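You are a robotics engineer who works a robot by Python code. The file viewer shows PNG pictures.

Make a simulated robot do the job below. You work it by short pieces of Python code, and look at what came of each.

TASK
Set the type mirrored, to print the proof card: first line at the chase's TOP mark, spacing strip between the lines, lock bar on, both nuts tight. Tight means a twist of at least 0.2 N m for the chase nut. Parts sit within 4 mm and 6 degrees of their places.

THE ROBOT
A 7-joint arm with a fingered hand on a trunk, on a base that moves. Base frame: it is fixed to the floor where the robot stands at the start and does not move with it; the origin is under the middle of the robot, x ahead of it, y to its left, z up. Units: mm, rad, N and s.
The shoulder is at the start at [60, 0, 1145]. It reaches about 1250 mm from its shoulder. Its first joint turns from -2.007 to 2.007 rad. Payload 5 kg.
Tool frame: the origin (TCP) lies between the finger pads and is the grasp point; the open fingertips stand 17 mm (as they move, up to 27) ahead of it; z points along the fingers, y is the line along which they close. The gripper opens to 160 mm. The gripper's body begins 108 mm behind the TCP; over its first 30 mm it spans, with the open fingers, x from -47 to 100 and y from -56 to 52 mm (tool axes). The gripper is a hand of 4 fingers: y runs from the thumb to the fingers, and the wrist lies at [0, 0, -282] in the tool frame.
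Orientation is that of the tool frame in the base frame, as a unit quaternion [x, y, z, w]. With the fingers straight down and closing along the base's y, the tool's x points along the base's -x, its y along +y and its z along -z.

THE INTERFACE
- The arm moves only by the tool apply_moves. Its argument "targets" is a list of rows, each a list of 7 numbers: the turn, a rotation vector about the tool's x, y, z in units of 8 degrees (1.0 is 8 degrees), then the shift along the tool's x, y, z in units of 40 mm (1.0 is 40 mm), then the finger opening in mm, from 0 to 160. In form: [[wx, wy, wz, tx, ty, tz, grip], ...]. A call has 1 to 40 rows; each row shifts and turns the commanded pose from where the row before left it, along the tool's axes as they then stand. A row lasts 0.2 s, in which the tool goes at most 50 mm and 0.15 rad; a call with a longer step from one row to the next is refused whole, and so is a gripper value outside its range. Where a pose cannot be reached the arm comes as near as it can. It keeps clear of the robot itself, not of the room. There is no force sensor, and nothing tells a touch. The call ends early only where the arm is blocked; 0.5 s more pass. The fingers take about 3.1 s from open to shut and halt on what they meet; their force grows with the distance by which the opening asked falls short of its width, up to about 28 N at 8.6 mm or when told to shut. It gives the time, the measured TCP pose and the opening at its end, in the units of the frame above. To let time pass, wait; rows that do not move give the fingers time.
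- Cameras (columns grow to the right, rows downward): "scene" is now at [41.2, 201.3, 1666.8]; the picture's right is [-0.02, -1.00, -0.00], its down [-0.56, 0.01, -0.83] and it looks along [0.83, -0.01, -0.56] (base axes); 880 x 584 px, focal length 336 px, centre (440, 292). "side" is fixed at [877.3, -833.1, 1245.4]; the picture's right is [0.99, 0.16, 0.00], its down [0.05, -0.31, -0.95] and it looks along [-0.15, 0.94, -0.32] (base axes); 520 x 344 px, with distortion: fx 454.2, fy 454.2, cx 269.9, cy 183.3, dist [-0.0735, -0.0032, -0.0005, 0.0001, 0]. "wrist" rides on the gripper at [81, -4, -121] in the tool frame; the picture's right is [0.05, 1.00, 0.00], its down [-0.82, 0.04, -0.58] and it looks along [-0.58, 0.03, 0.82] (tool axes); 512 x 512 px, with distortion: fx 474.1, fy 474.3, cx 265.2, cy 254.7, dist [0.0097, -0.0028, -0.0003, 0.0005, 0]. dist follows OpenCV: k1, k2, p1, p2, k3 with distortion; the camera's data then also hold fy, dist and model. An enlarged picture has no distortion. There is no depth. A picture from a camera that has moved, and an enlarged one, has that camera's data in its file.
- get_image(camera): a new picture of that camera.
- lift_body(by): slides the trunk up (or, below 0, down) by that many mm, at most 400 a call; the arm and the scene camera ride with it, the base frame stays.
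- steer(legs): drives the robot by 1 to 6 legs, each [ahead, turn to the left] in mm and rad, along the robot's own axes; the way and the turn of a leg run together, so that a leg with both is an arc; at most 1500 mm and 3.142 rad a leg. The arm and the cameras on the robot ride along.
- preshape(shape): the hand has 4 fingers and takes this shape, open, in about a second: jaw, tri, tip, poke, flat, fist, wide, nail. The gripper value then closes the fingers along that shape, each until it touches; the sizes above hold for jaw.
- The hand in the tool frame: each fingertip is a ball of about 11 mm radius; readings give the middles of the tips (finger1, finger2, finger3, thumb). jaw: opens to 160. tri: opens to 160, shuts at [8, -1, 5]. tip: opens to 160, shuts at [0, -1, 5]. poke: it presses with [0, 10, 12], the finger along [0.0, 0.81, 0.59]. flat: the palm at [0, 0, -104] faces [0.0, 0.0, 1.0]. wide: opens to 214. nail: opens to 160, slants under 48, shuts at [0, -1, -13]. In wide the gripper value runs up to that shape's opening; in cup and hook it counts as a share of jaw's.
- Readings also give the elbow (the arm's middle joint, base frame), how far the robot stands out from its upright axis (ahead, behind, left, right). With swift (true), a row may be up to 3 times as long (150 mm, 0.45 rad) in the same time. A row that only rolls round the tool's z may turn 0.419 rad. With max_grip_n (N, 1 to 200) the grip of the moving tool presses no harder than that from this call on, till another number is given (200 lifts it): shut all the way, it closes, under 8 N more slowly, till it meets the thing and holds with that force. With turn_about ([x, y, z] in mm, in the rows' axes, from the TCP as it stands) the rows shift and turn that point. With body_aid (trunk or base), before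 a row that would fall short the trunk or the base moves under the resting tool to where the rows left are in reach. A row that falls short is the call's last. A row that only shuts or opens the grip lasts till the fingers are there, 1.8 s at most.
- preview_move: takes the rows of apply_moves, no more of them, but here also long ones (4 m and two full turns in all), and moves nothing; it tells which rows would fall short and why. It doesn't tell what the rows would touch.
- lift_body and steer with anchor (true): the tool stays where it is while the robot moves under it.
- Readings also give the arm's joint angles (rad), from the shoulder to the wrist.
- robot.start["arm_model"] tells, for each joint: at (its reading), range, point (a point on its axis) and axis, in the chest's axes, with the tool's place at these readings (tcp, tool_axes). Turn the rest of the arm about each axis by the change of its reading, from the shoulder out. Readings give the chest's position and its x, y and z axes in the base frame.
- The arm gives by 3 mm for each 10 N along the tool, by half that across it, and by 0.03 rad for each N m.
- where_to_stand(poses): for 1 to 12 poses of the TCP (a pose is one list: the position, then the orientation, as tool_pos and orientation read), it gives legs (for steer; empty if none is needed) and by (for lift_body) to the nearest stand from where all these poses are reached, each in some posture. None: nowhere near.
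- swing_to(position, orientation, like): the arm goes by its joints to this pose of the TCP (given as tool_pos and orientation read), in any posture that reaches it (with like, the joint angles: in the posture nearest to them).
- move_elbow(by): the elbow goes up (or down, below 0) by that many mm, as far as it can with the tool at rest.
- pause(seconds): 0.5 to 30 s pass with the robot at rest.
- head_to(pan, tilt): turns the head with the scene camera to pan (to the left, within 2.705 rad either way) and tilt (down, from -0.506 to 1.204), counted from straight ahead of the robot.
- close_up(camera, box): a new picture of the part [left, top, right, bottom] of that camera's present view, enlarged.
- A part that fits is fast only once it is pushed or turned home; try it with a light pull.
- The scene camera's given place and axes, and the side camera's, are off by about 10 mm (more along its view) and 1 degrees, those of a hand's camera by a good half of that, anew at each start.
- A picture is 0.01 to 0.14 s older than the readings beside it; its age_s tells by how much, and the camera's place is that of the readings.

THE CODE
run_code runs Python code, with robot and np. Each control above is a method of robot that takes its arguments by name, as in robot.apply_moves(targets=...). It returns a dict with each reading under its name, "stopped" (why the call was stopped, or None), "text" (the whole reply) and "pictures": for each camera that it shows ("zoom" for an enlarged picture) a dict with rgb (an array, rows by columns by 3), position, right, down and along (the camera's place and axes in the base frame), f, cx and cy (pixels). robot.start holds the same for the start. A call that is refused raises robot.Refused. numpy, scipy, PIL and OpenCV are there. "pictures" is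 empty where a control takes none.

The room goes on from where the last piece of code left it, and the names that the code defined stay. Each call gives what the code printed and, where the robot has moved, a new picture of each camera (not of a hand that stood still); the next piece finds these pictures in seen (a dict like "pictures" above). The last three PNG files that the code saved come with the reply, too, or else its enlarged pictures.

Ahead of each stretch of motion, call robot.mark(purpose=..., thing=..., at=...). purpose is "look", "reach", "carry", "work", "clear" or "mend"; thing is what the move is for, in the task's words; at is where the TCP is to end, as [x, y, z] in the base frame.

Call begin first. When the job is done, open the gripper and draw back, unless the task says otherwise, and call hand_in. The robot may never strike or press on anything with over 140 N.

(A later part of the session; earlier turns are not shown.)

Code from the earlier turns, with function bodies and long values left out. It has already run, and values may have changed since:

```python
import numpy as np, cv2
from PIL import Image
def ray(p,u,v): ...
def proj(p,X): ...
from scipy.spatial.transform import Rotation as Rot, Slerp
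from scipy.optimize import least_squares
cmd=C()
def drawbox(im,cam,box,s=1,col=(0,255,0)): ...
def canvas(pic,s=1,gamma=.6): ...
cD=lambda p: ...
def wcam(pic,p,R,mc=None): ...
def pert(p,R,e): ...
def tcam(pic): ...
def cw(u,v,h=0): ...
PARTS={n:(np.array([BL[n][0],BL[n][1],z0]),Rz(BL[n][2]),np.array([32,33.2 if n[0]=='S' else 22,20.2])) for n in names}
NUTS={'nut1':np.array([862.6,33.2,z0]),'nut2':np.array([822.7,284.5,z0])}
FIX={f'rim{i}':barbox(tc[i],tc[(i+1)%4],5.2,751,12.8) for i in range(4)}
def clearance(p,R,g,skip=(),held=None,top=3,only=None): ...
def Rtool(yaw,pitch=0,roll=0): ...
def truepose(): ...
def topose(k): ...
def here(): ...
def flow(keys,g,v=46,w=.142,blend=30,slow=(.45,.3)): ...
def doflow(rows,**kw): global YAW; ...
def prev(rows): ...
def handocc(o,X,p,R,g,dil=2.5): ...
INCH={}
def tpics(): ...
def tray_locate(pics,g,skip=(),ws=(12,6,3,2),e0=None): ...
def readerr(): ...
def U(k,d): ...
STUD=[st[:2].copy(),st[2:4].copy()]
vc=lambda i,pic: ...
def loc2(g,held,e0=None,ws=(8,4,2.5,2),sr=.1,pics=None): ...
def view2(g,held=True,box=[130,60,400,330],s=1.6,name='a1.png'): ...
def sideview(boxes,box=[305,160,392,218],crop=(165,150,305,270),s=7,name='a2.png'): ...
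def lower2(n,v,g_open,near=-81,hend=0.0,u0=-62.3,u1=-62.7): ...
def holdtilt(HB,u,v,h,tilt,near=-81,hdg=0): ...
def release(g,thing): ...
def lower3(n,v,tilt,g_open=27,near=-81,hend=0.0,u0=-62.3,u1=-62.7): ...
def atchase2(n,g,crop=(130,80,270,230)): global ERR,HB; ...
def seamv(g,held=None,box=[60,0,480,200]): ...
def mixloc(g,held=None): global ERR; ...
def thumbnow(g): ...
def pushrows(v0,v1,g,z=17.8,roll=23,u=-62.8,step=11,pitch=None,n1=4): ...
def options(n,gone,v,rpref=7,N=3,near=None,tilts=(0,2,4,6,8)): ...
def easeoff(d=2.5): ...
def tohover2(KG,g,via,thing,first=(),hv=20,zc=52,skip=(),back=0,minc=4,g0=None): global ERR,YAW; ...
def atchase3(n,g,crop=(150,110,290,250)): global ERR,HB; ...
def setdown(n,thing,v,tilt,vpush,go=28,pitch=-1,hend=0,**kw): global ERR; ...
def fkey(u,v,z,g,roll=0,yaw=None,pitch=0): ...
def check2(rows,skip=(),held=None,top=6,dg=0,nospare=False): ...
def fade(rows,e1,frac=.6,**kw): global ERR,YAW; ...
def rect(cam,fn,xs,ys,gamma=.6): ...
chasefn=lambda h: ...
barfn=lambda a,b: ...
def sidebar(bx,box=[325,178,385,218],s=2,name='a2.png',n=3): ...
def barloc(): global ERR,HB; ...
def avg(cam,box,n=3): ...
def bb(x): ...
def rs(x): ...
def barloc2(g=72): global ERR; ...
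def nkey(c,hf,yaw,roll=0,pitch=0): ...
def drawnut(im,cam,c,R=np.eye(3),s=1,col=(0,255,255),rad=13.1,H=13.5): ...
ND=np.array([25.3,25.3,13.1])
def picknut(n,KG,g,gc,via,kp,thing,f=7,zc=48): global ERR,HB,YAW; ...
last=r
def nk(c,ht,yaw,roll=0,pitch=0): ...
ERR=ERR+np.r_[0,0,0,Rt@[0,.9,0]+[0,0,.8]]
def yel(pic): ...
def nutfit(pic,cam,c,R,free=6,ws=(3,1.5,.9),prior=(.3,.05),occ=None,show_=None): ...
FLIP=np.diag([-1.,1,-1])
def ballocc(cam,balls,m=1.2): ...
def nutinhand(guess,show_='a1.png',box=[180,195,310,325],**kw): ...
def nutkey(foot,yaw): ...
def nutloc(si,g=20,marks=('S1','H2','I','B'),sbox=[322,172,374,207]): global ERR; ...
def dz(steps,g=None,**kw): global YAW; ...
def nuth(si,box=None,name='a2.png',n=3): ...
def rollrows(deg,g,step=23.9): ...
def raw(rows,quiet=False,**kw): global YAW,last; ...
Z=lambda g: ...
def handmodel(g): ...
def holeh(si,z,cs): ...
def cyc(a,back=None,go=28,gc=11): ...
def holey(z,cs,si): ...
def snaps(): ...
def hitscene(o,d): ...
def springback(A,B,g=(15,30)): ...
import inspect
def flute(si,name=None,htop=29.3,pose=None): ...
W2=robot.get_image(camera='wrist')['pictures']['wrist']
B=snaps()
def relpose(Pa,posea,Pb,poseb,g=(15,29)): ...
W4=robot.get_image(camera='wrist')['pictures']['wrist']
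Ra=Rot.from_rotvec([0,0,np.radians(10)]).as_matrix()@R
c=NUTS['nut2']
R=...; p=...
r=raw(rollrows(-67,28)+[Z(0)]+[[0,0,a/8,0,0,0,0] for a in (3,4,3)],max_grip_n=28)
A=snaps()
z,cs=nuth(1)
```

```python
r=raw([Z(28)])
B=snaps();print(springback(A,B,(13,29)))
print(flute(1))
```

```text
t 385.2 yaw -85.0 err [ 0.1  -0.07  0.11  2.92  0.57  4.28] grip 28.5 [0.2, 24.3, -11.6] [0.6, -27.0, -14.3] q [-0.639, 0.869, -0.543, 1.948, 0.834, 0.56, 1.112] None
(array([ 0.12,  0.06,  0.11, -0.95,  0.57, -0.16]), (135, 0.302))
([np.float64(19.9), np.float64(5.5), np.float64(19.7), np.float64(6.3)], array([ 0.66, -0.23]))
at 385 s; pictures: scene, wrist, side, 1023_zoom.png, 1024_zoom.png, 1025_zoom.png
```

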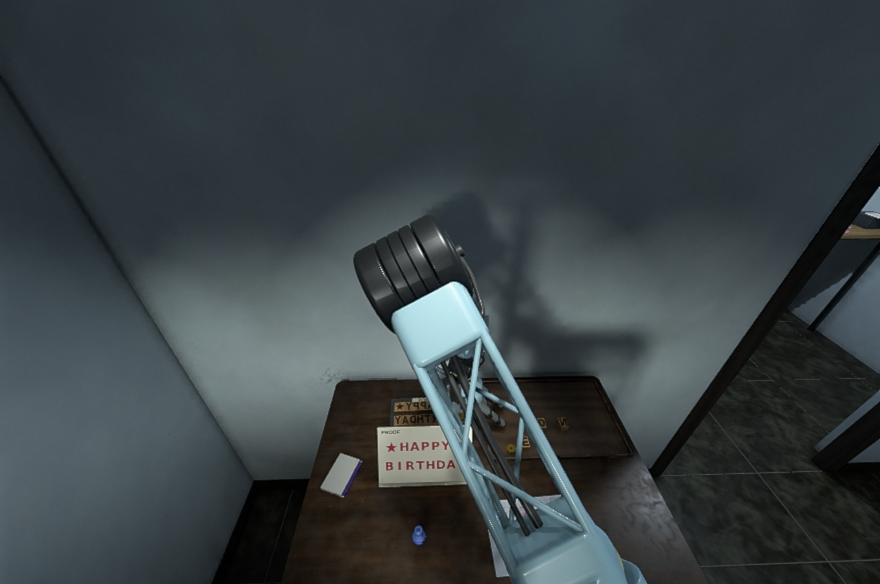

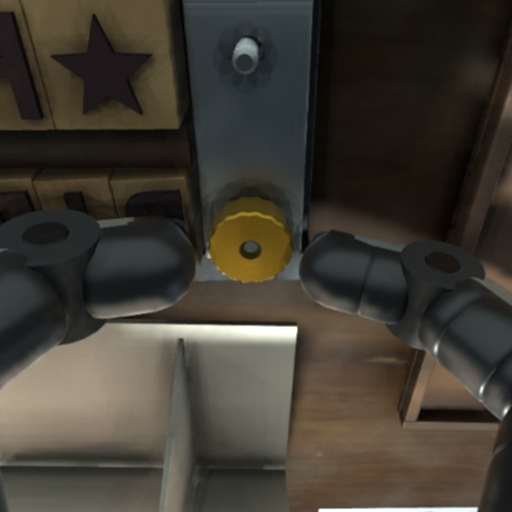

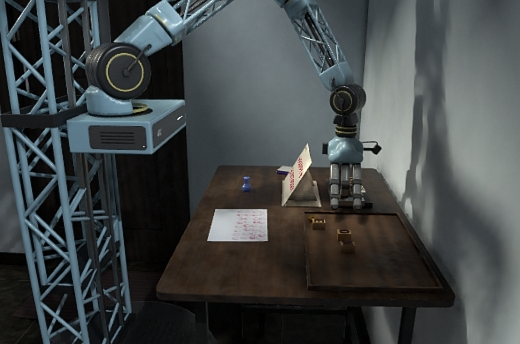

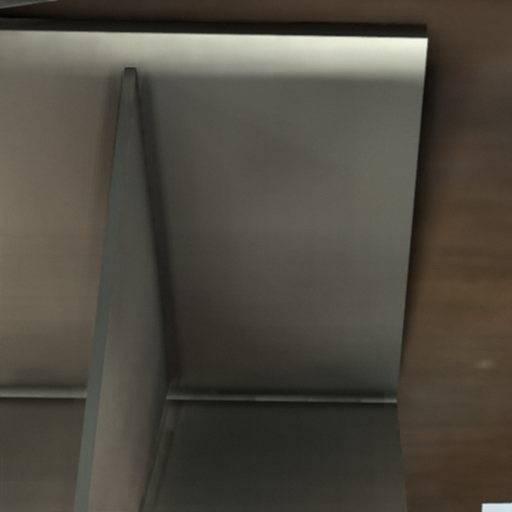

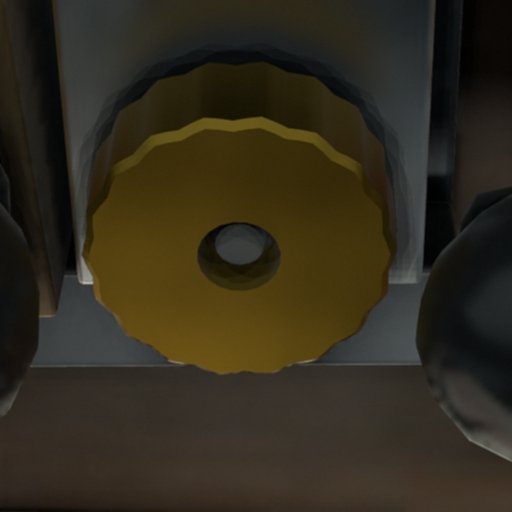

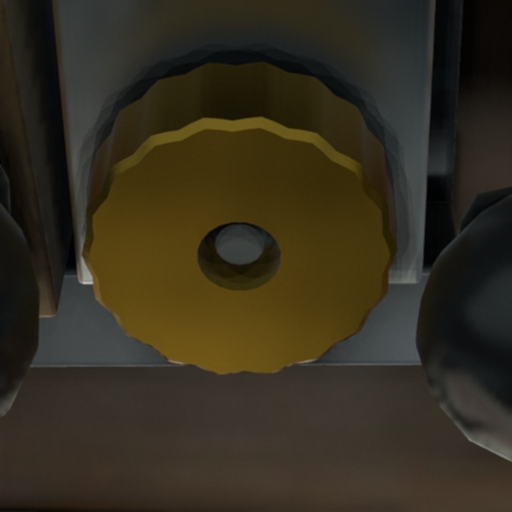

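```python
c=NUTS['nut2']
print('O',PARTS['O'][0])
for yaw in (10,0,-5,-10,-15,-20,-25,-30,-140,-150,-160):
    p,R=topose(nk(c,9.6,yaw));p=p+R@[0,1.5,0]
    print(yaw,clearance(p,R,30,['tray','nut2'],top=5))
def ck(c,ht,yaw,oy=1.5):
    k=nk(c,ht,yaw);k[:3]+=Rtool(yaw)@[0,oy,0];return k
K2=ck(c,9.6,-12);h=here()
rows=flow([U(h,22),U(K2,42),U(K2,27)],30,blend=22)
print(check2(rows,top=8));print(prev(rows))
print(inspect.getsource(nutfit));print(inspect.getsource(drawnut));print(ND)
```

```text
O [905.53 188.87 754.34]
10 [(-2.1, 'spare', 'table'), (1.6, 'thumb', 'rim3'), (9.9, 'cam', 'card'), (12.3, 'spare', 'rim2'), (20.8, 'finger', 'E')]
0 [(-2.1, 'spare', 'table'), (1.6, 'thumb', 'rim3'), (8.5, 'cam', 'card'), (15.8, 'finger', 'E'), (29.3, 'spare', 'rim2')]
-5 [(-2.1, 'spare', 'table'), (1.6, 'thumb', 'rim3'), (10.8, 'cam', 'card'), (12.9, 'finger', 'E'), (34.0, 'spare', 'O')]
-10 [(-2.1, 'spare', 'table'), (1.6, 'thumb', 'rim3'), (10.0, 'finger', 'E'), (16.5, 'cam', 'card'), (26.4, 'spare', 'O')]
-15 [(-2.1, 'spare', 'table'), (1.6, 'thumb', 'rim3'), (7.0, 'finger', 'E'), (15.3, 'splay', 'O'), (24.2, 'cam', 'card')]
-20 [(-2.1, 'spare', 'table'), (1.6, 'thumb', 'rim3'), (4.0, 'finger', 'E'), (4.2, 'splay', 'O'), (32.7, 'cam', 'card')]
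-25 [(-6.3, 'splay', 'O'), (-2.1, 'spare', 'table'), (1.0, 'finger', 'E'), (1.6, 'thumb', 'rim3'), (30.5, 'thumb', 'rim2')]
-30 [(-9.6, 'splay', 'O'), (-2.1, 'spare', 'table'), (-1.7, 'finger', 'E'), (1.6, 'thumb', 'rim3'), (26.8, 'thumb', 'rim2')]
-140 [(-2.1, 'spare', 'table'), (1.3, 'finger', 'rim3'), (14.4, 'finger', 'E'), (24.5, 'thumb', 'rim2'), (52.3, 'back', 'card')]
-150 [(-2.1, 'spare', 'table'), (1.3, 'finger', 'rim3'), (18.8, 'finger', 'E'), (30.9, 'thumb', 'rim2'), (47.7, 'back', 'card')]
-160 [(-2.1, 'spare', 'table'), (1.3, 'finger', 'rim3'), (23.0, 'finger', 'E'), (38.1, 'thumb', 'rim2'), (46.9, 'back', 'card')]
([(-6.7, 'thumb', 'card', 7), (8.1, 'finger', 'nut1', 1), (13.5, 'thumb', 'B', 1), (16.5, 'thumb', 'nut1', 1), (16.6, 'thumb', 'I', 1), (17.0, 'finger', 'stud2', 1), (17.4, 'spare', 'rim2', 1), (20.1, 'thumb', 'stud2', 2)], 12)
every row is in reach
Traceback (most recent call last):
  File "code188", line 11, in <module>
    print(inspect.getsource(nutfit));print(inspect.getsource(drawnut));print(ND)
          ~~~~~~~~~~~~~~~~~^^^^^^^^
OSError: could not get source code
at 385 s; pictures: scene, wrist, side
```

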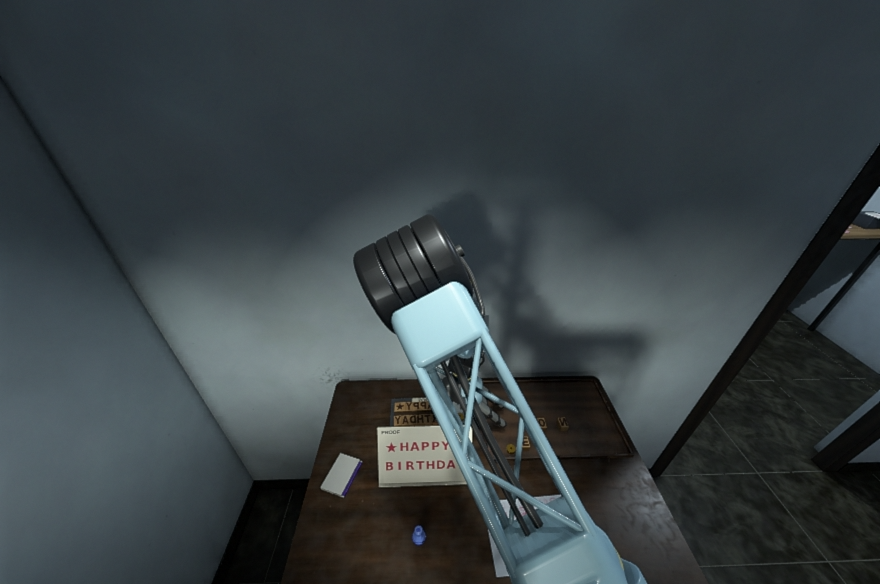

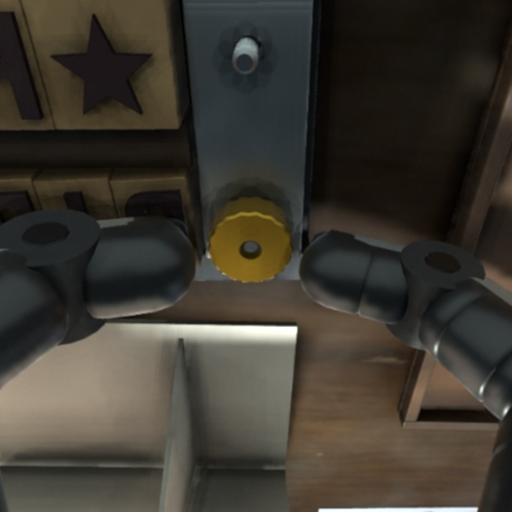

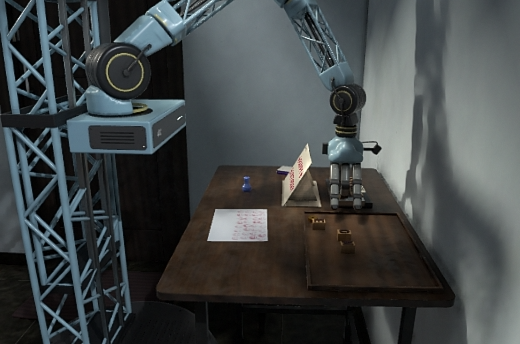

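```python
K2=ck(c,9.6,-14);h=here()
best=None
for via in ([880,320,802,-45],[885,305,802,-40],[870,305,802,-40]):
    rows=flow([U(h,22),via+[0,0],U(K2,36),U(K2,22)],30,blend=40)
    print(via,check2(rows,top=6))
print(prev(rows));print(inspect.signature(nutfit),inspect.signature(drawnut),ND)
```

```text
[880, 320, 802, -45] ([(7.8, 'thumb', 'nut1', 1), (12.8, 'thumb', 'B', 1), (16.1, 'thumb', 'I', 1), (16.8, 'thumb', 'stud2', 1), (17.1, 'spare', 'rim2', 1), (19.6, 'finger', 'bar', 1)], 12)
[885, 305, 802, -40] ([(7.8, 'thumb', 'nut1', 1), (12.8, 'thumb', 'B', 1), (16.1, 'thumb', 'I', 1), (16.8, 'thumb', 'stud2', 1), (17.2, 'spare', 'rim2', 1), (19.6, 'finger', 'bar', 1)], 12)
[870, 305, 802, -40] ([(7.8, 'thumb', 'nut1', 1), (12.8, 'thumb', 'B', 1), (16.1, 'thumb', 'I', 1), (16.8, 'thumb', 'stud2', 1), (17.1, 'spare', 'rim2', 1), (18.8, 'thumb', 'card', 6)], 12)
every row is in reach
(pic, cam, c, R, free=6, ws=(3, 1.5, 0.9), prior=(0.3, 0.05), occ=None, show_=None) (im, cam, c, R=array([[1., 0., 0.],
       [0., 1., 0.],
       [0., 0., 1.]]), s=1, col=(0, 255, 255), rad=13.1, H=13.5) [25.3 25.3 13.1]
at 385 s; pictures: scene, wrist, side
```

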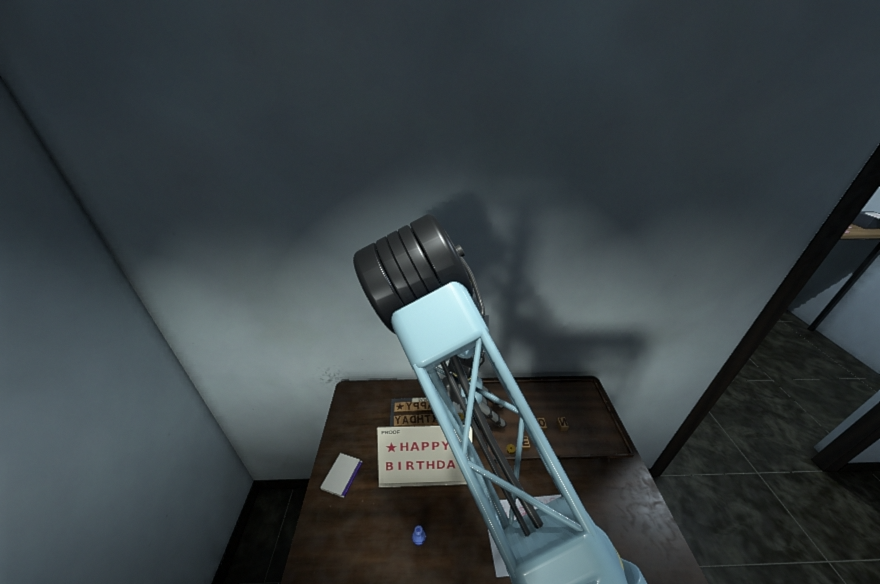

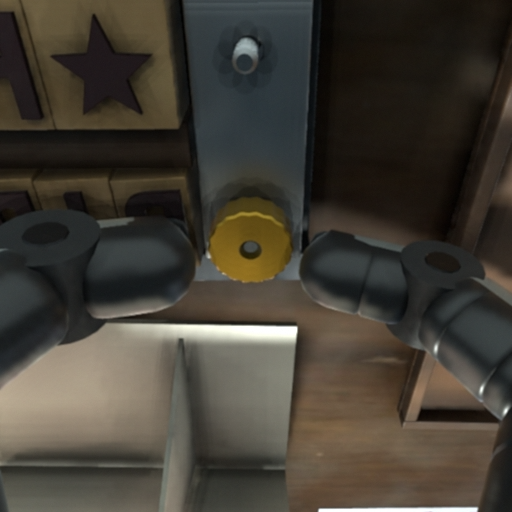

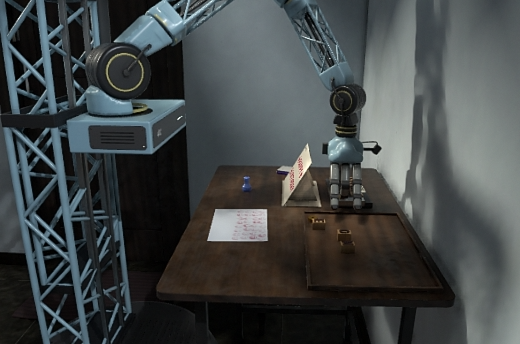

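```python
rows=flow([U(h,24),[880,320,803,-45,0,0],U(K2,36),U(K2,22)],30,blend=40)
robot.mark(purpose='reach',thing='chase nut',at=[float(x) for x in K2[:3].round()])
fade(rows,[0.05,0.05,-0.1,2.0,0.3,1.2],max_grip_n=7)
print(readerr(),last['fingertips'])
e,q=tray_locate(tpics(),30,e0=(readerr()+ERR)/2);print(e,q)
pic=avg('wrist',[150,130,350,330],2);cam=wcam(pic,*pert(cmd.p,cmd.R,e))
print(nutfit(pic,cam,NUTS['nut2']+[0,0,1.0],np.eye(3),free=3,show_='a1.png'))
z=avg('side',[290,195,350,235],2);Image.fromarray(canvas(z,2,.55)).save('a2.png')
```

```text
t 388.3 pos [824.3, 285.1, 787.5] dp [2.94 1.53 2.76] dr [ 0.35 -0.15 -0.23] grip 29.5 q [-0.147, 0.693, -0.192, 2.208, 0.475, 0.274, -0.101] stopped None
[ 0.35 -0.15 -0.23  2.94  1.53  2.76] [[30.1, 125.2, -15.5], [0.2, 24.3, -11.6], [-29.7, 122.5, -11.9], [0.7, -27.9, -14.1]]
[ 0.19 -0.02 -0.19  2.33  0.88  1.69] (48, 0.32)
(array([821.63, 283.77, 755.17]), array([[ 1.  , -0.  , -0.01],
       [-0.  ,  1.  , -0.03],
       [ 0.01,  0.03,  1.  ]]), array([-0.36, -0.87, -0.17,  1.8 , -0.38]), (103, 0.14))
at 388 s; pictures: scene, wrist, side, a1.png, a2.png
```

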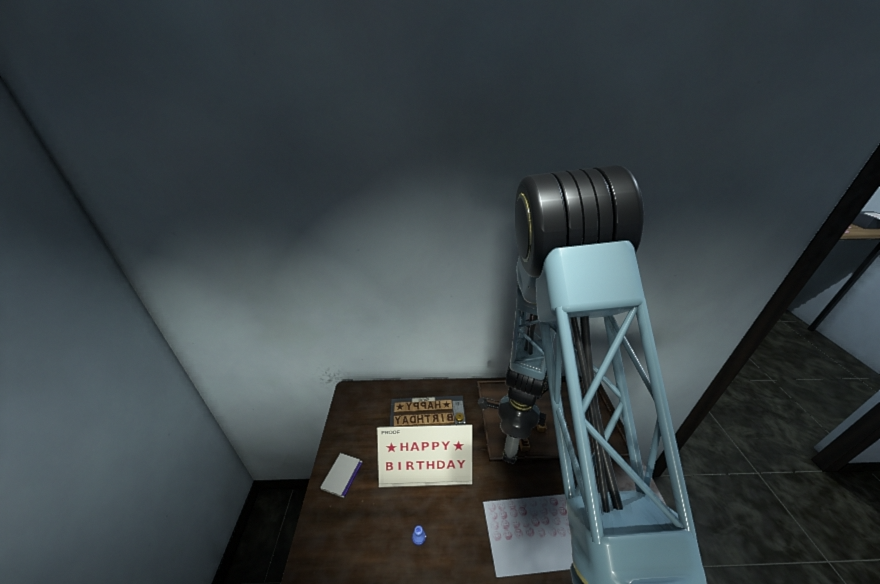

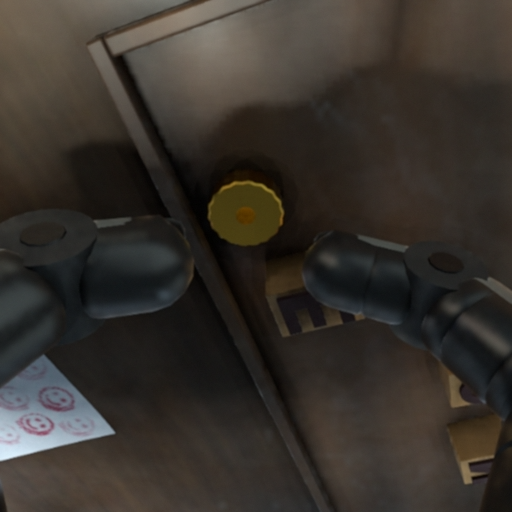

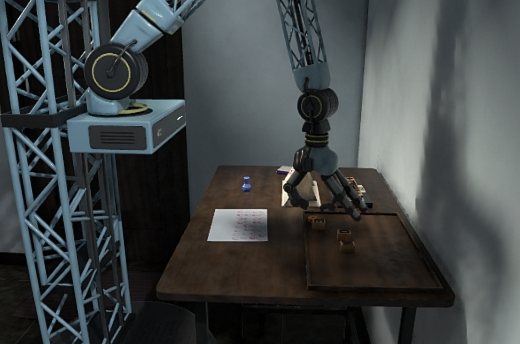

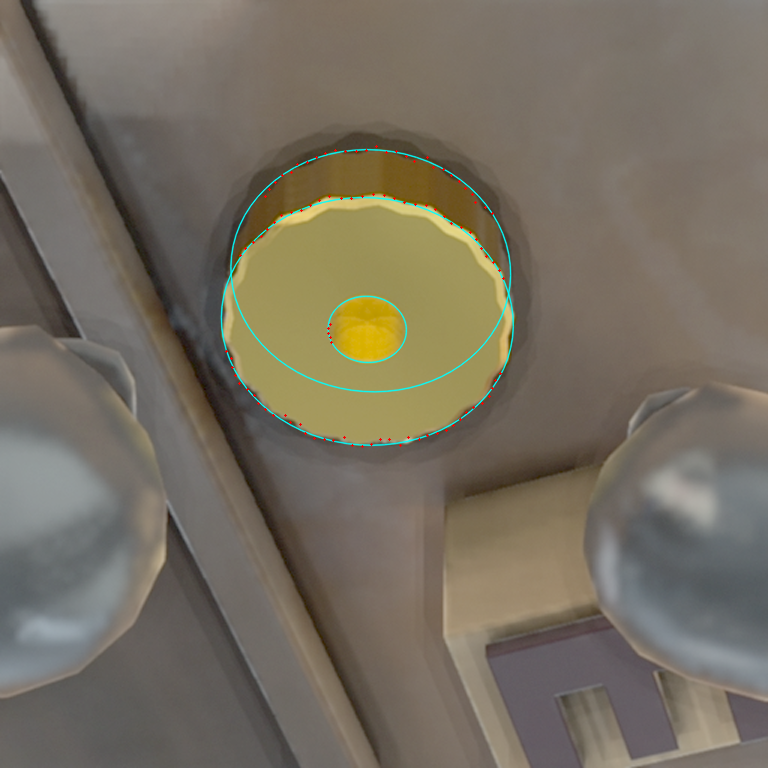

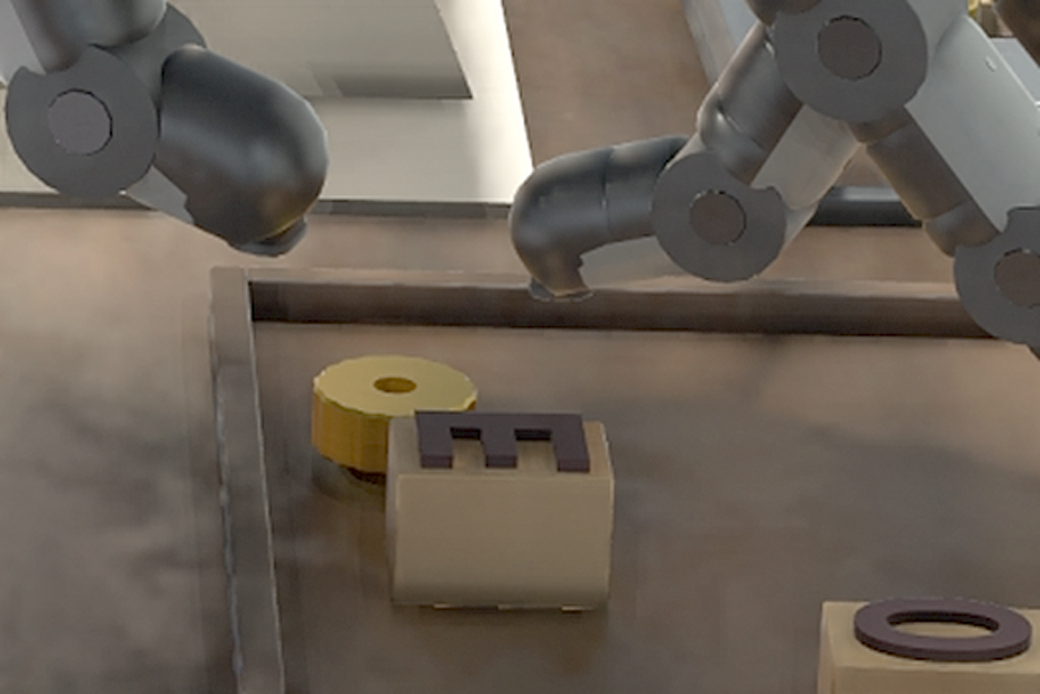

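```python
ERR=e.copy();NUTS['nut2']=np.array([821.55,283.5,754.34]);c=NUTS['nut2']
p,R=truepose();cs=cD(z);im=canvas(z,2,.55)
def mk(X,col,n=5):
    u=proj(cs,np.array(X,float))[0]*2;cv2.drawMarker(im,(int(u[0]),int(u[1])),col,cv2.MARKER_CROSS,2*n,1);return u
print(mk(c+[0,0,14],(0,255,255)))
for y in (19,-21):
    for zz in (-2,0,2): print(y,zz,mk(p+R@[0,y,zz],(255,0,255)))
drawbox(im,cs,FIX['rim3'],2);drawbox(im,cs,FIX['rim2'],2);drawbox(im,cs,PARTS['E'],2)
Image.fromarray(im).save('a2.png');print(p)
```

```text
[395.67 382.79]
19 -2 [533.85 280.32]
19 0 [533.27 292.46]
19 2 [532.69 304.58]
-21 -2 [286.   239.27]
-21 0 [285.55 251.28]
-21 2 [285.11 263.28]
[823.69 284.44 786.42]
at 388 s; pictures: a2.png
```

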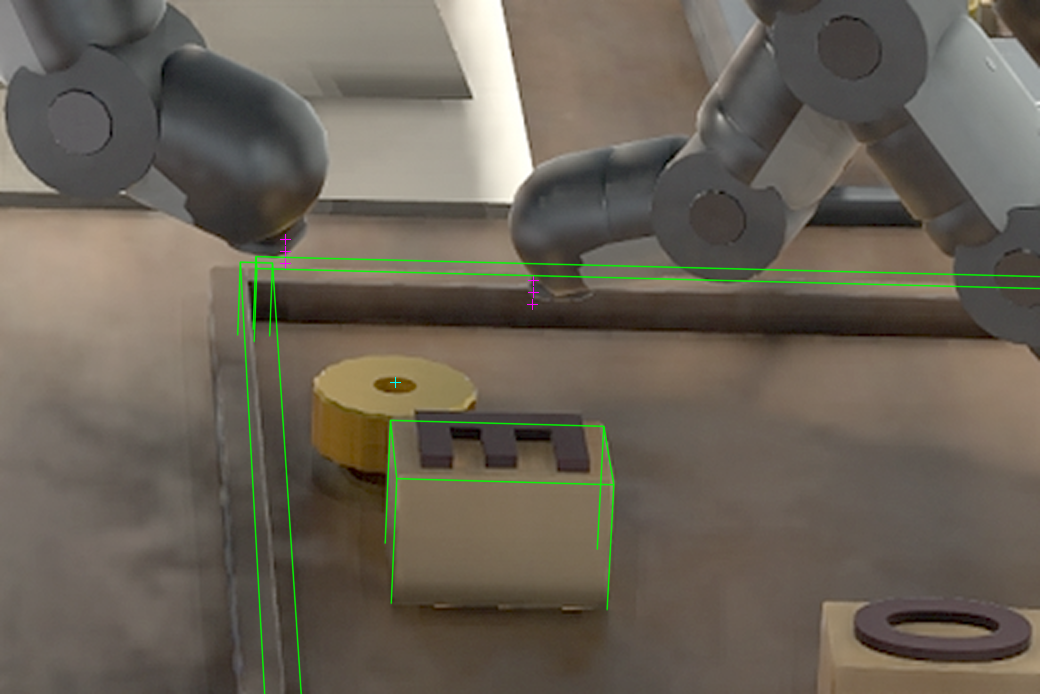

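```python
K2=ck(c,8.2,-14)
rows=flow([K2],lambda f:30-3*f,v=14)
doflow(rows);print(readerr(),last['fingertips'])
pic=avg('wrist',[170,160,330,320],2);cam=wcam(pic,*truepose())
f=nutfit(pic,tcam(pic),np.array([0,-1.5,7.4]),FLIP,free=3,occ=ballocc(tcam(pic),[(np.array(last['fingertips'][1]),11),(np.array(last['fingertips'][3]),13)]),show_='a1.png');print(f)
z=avg('side',[296,200,344,232],2);Image.fromarray(canvas(z,2,.55)).save('a2.png')
```

```text
t 389.5 pos [823.7, 285.8, 763.4] dp [3.03 3.54 2.55] dr [ 0.33 -0.2  -0.41] grip 28.2 q [-0.117, 0.742, -0.157, 2.197, 0.487, 0.23, -0.115] stopped None
[ 0.33 -0.2  -0.41  3.03  3.54  2.55] [[30.1, 125.2, -15.5], [0.2, 24.3, -11.6], [-30.3, 124.9, -15.0], [-0.2, -26.9, -14.6]]
(array([-1.16, -1.83,  7.39]), array([[-1.  ,  0.  , -0.03],
       [-0.  ,  1.  ,  0.  ],
       [ 0.03,  0.  , -1.  ]]), array([-1.55, -0.33, -0.  , -0.01,  1.69]), (117, 0.11))
at 389 s; pictures: scene, wrist, side, a1.png, a2.png
```

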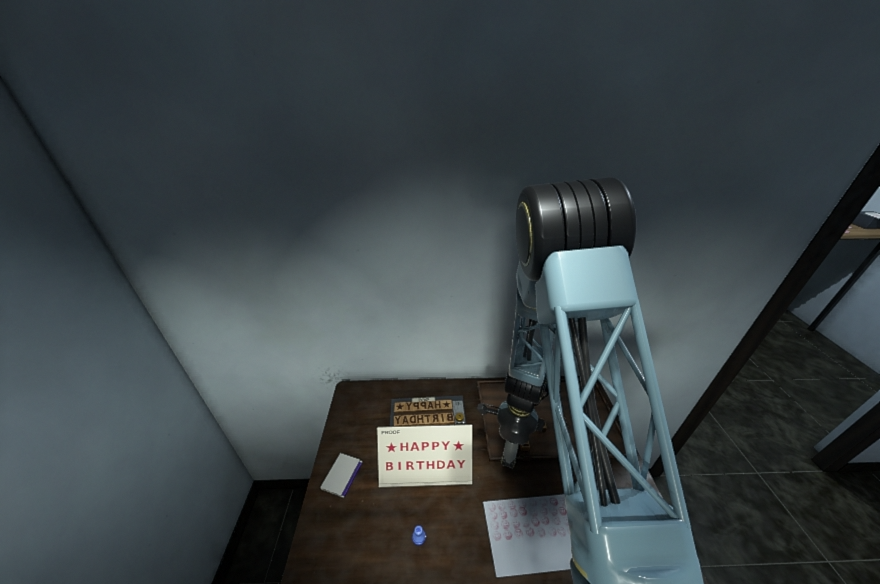

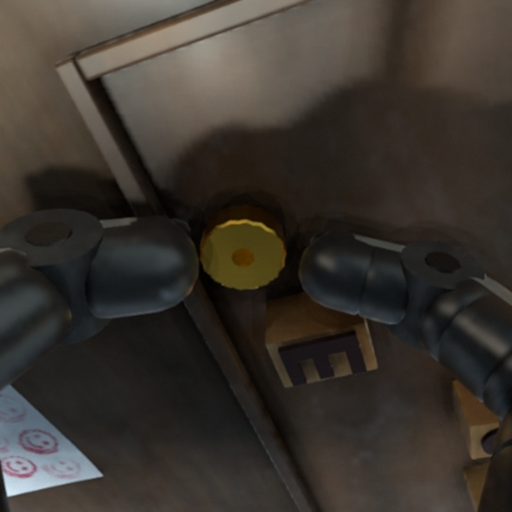

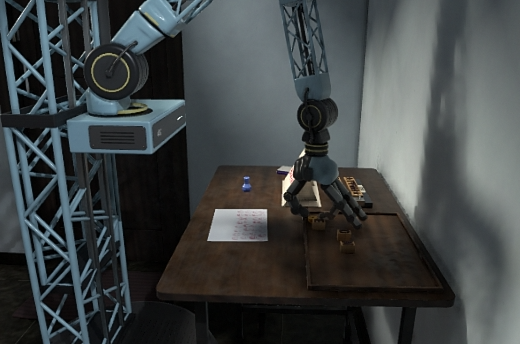

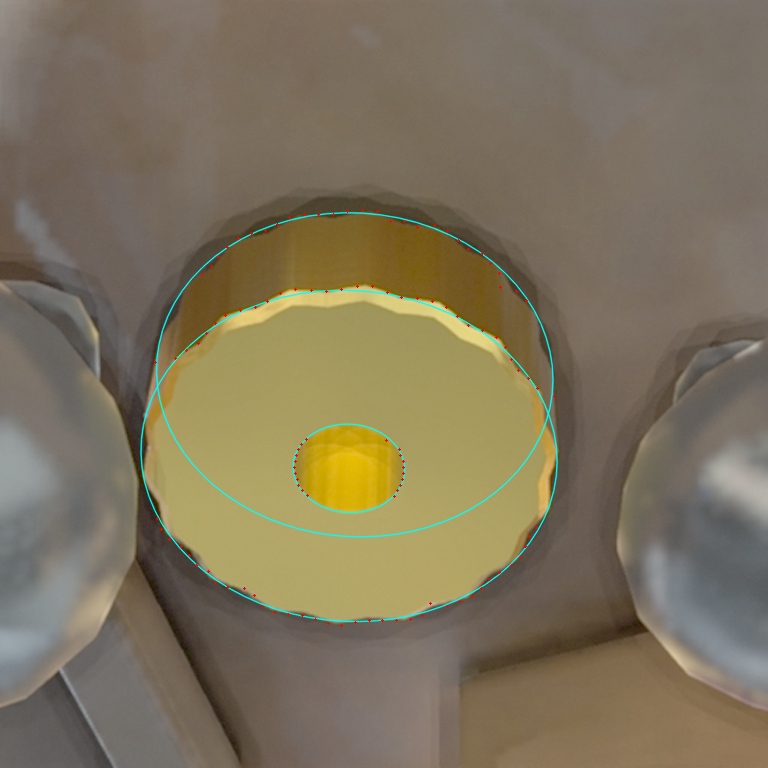

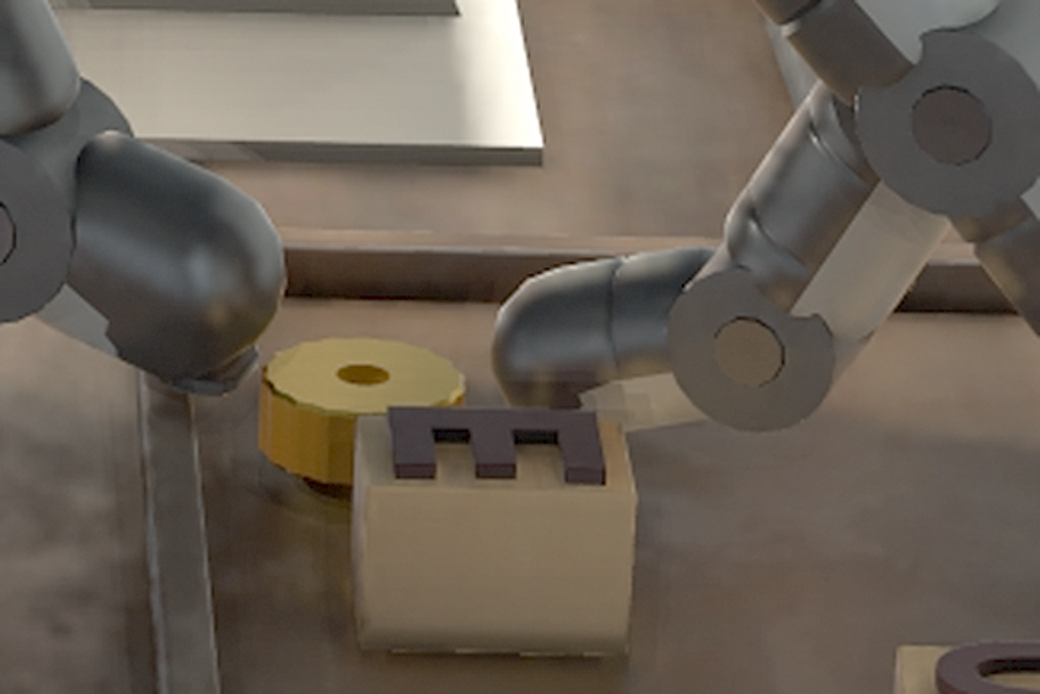

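```python
robot.mark(purpose='carry',thing='chase nut',at=[float(x) for x in cw(*STUD[0],28).round()])
rows=[[0,0,0,-1.0/40,0,1.2/40,22],Z(10)]+[[0,0,0,0,0,-d/40,10] for d in (4,8,8)]
raw(rows,max_grip_n=7);print(last['fingertips'])
f=nutinhand((np.array([-.4,-1.7,6.2]),FLIP),box=[170,160,330,320]);print(f)
z=avg('side',[296,195,344,227],2);Image.fromarray(canvas(z,2,.55)).save('a2.png')
```

```text
t 391.6 yaw -14.0 err [ 0.33 -0.2  -0.41  2.16  1.55  1.74] grip 16.5 [-0.7, 18.2, -12.6] [-0.1, -21.6, -13.8] q [-0.133, 0.702, -0.18, 2.21, 0.473, 0.26, -0.105] None
[[30.3, 107.3, -0.3], [-0.7, 18.2, -12.6], [-30.4, 98.8, 3.0], [-0.1, -21.6, -13.8]]
(array([ 0.78, -1.57,  8.32]), array([[-1.  ,  0.  , -0.03],
       [-0.  ,  1.  ,  0.05],
       [ 0.03,  0.05, -1.  ]]), array([ 0.76,  0.72,  2.14, -2.6 ,  1.8 ]), (110, 0.09))
at 392 s; pictures: scene, wrist, side, a1.png, a2.png
```

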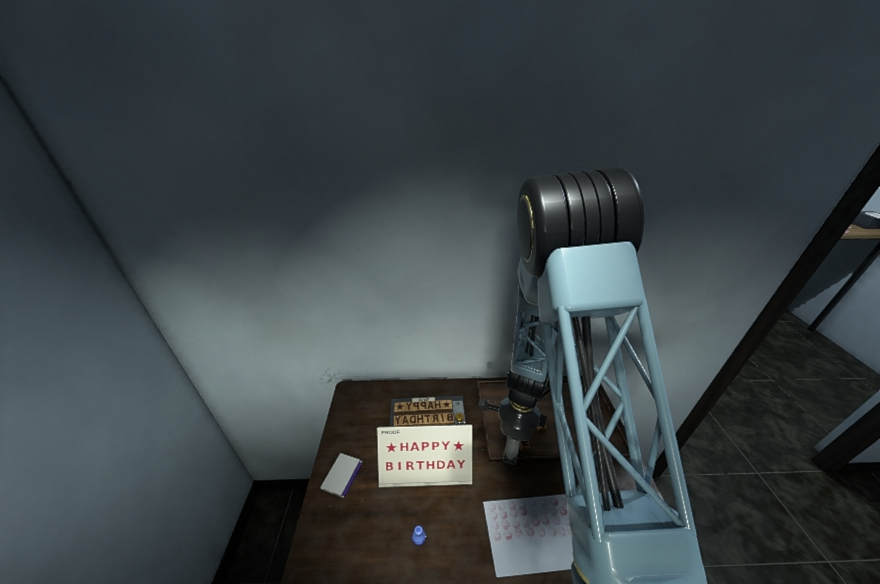

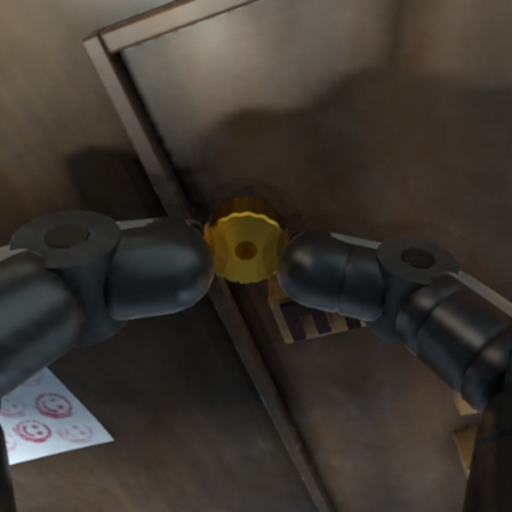

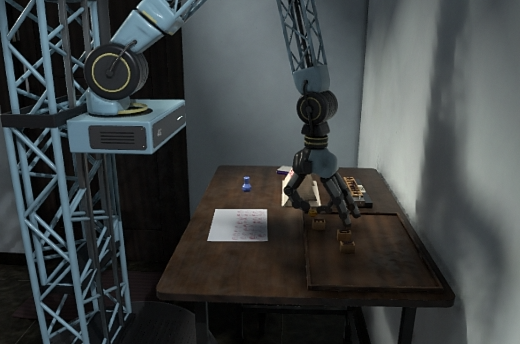

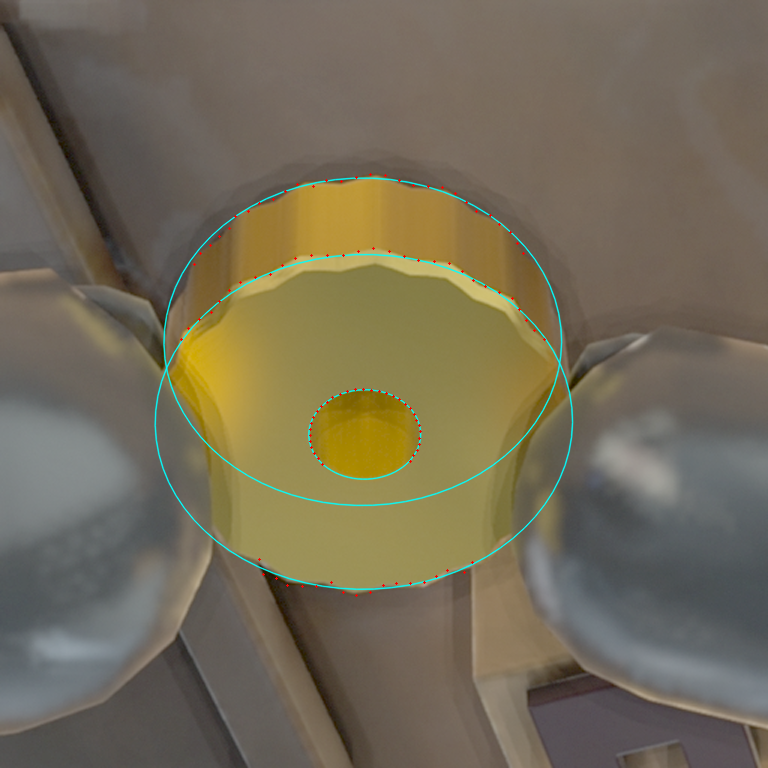

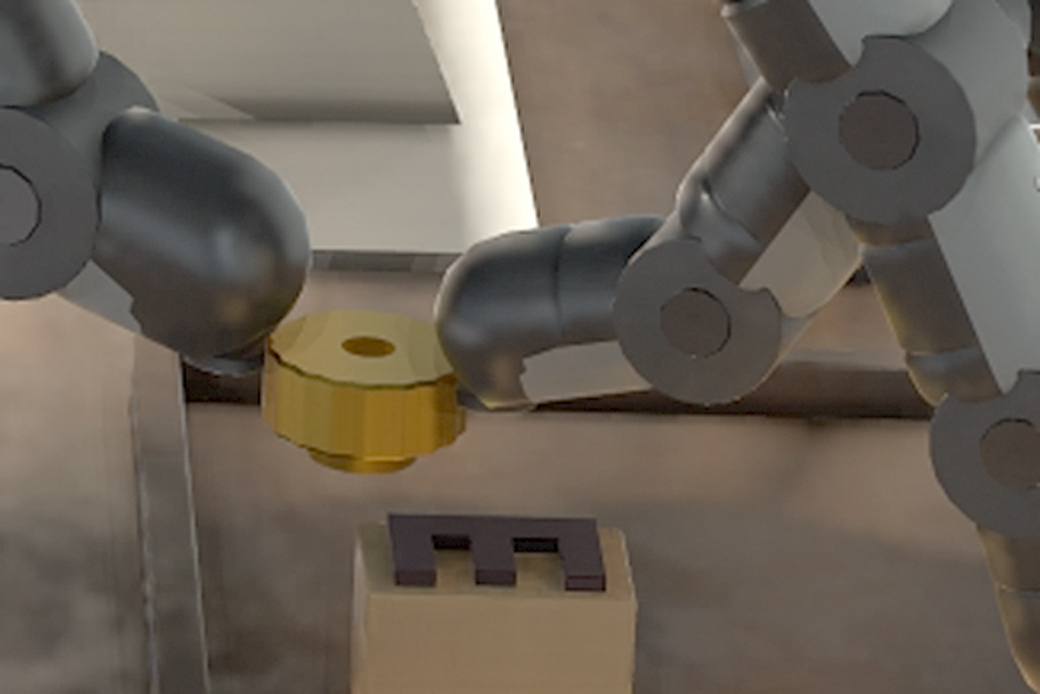

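```python
NUTS.pop('nut2')
Rn=Rot.from_rotvec(np.radians([-2.7,0,0])).as_matrix()@FLIP;print(Rn,f[1])
HB=(np.array([.5,-1.55,7.9]),Rn,ND)
def nutkey(foot,yaw,lev=1):
    s=least_squares(lambda x:(Rtool(yaw,*x)@HB[1])[:2,2],[0,0]);x=s.x*lev;R=Rtool(yaw,*x)
    return np.r_[np.array(foot)-R@HB[0],yaw,x]
KS=nutkey(cw(*STUD[0],32.5),-28);print(KS)
h=here()
rows=flow([U(h,18),[880,318,808,-22,0,KS[5]/2],U(KS,12),KS],10,v=36,blend=40)
print(check2(rows,held=HB,dg=6,top=6));print(prev(rows))
for yaw in list(range(-20,-34,-2))+list(range(-140,-172,-4)):
    o=[]
    for ht in (25,26.3):
        p,R=topose(ck(cw(*STUD[0],0),ht,yaw,1.6))
        o.append([x for x in sorted(clearance(p,R,16,['tray','stud1'],top=3)+clearance(p,R,28,['tray','stud1'],top=3))][:3:2])
    print(yaw,o)
```

```text
[[-1.    0.    0.  ]
 [ 0.    1.   -0.05]
 [ 0.   -0.05 -1.  ]] [[-1.    0.   -0.03]
 [-0.    1.    0.05]
 [ 0.03  0.05 -1.  ]]
[948.99 438.26 795.88 -28.     0.    -2.7 ]
([(3.5, 'held', 'stud1', 9), (5.1, 'splay', 'WALL', 9), (10.9, 'held', 'S1', 9), (13.3, 'spare', 'rim2', 9), (14.7, 'held', 'E', 1), (16.6, 'held', 'rim3', 1)], 9)
every row is in reach
-20 [[(-0.1, 'splay', 'WALL'), (3.3, 'spare', 'rim2')], [(-0.1, 'splay', 'WALL'), (4.5, 'spare', 'rim2')]]
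-22 [[(1.1, 'splay', 'WALL'), (2.7, 'spare', 'rim2')], [(1.1, 'splay', 'WALL'), (3.9, 'spare', 'rim2')]]
-24 [[(2.4, 'splay', 'WALL'), (2.5, 'spare', 'rim2')], [(2.4, 'splay', 'WALL'), (3.8, 'spare', 'rim2')]]
-26 [[(2.5, 'spare', 'rim2'), (3.8, 'splay', 'WALL')], [(3.8, 'spare', 'rim2'), (3.8, 'splay', 'WALL')]]
-28 [[(2.5, 'spare', 'rim2'), (5.2, 'thumb', 'S1')], [(3.8, 'spare', 'rim2'), (5.4, 'splay', 'WALL')]]
-30 [[(2.6, 'spare', 'rim2'), (4.9, 'thumb', 'S1')], [(3.9, 'spare', 'rim2'), (6.2, 'thumb', 'S1')]]
-32 [[(2.9, 'spare', 'rim2'), (4.7, 'thumb', 'S1')], [(4.2, 'spare', 'rim2'), (6.0, 'thumb', 'S1')]]
-140 [[(2.5, 'spare', 'rim2'), (6.3, 'thumb', 'S1')], [(3.8, 'spare', 'rim2'), (7.5, 'thumb', 'S1')]]
-144 [[(2.7, 'spare', 'rim2'), (5.8, 'finger', 'nut1')], [(4.0, 'spare', 'rim2'), (6.7, 'finger', 'nut1')]]
-148 [[(4.2, 'finger', 'nut1'), (4.4, 'spare', 'rim2')], [(5.3, 'finger', 'nut1'), (5.5, 'spare', 'rim2')]]
-152 [[(3.0, 'finger', 'nut1'), (7.6, 'spare', 'rim2')], [(4.1, 'finger', 'nut1'), (8.6, 'spare', 'rim2')]]
-156 [[(2.0, 'finger', 'nut1'), (7.7, 'finger', 'stud2')], [(3.2, 'finger', 'nut1'), (8.8, 'finger', 'stud2')]]
-160 [[(1.4, 'finger', 'nut1'), (6.2, 'finger', 'stud2')], [(2.5, 'finger', 'nut1'), (7.4, 'finger', 'stud2')]]
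-164 [[(1.0, 'finger', 'nut1'), (5.3, 'finger', 'stud2')], [(2.2, 'finger', 'nut1'), (6.5, 'finger', 'stud2')]]
-168 [[(-1.9, 'splay', 'rib-160_1'), (0.7, 'splay', 'rib-160_2')], [(-1.4, 'splay', 'rib-160_1'), (0.7, 'splay', 'rib-160_2')]]
at 392 s; pictures: scene, wrist, side
```

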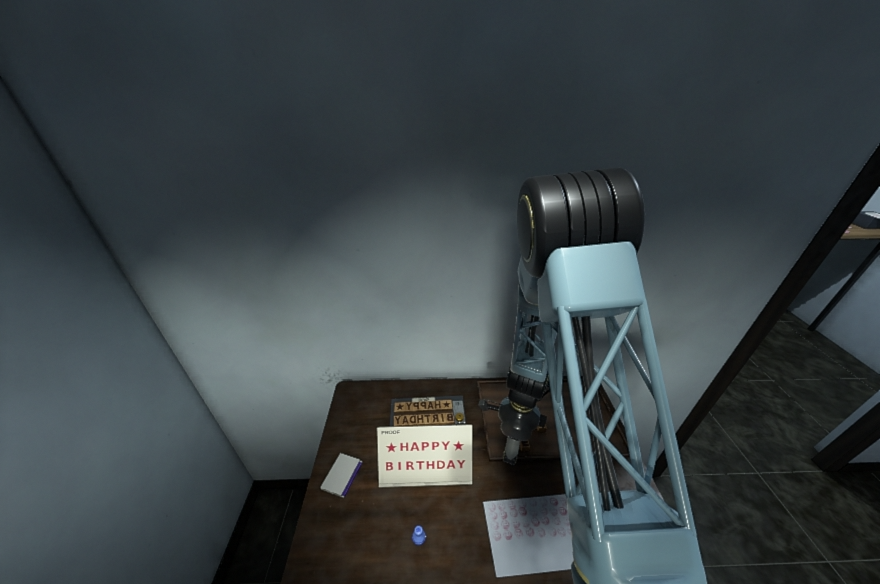

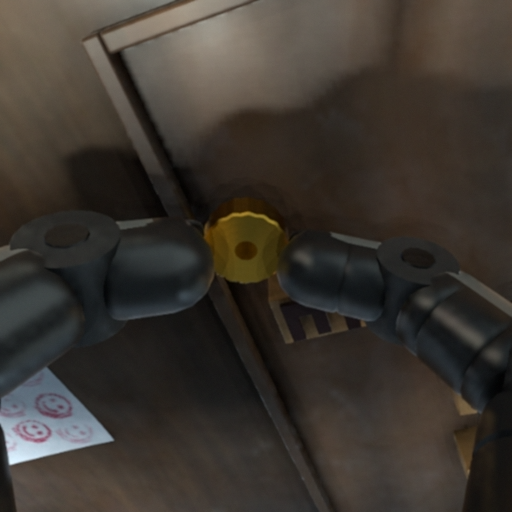

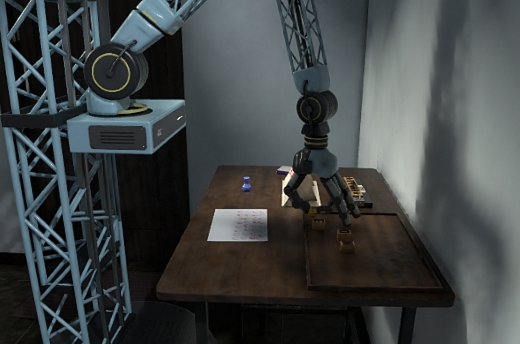

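```python
Rn=Rot.from_rotvec(np.radians([2.7,0,0])).as_matrix()@FLIP
HB=(np.array([.5,-1.55,7.9]),Rn,ND)
KS=nutkey(cw(*STUD[0],33),-30);print(KS,Rn[:,2])
rows=flow([U(h,18),[880,318,808,-24,0,KS[5]/2],U(KS,11),KS],10,v=34,blend=40,slow=(.35,.25))
ck_=check2(rows,held=HB,dg=6,top=6);print(ck_)
if ck_[0][0][0]>3:
    fade(rows,[0.1,0.05,-0.1,2.8,0.9,2.0]);print(readerr(),last['fingertips'])
    f=nutinhand((HB[0],HB[1]),box=[170,160,330,320],show_='a3.png');print(f)
    cs=nutloc(0,g=16,sbox=[335,170,387,205])
```

```text
[948.3  438.58 796.52 -30.    -0.     2.7 ] [ 0.    0.05 -1.  ]
([(4.0, 'held', 'stud1', 10), (8.5, 'splay', 'WALL', 10), (11.4, 'held', 'S1', 10), (13.4, 'held', 'E', 1), (16.2, 'held', 'rim3', 1), (18.0, 'held', 'bar', 10)], 10)
t 394.1 pos [949.7, 438.0, 798.3] dp [4.2  0.32 3.78] dr [-0.04 -0.32  0.22] grip 16.4 q [-0.52, 0.848, -0.403, 1.834, 0.534, 0.527, 0.412] stopped None
[-0.04 -0.32  0.22  4.2   0.32  3.78] [[29.1, 94.8, 5.7], [-0.7, 18.2, -12.6], [-30.2, 93.5, 4.4], [-0.1, -21.6, -13.8]]
(array([-0.19, -1.41,  9.75]), array([[-1.  , -0.  , -0.03],
       [-0.  ,  1.  ,  0.04],
       [ 0.03,  0.04, -1.  ]]), array([-1.05,  0.02,  1.85,  0.53,  1.57]), (121, 0.1))
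err [-0.07 -0.37  0.22  1.53 -0.69 -2.03] (53, 0.43) read [-0.04 -0.32  0.22  4.2   0.32  3.78] 
nut foot [ -15.06 -195.7    28.96] off [-1.46 -1.4 ] tilt u,v [-0.39  0.24]
at 394 s; pictures: scene, wrist, side, a3.png, a1.png, a2.png
```

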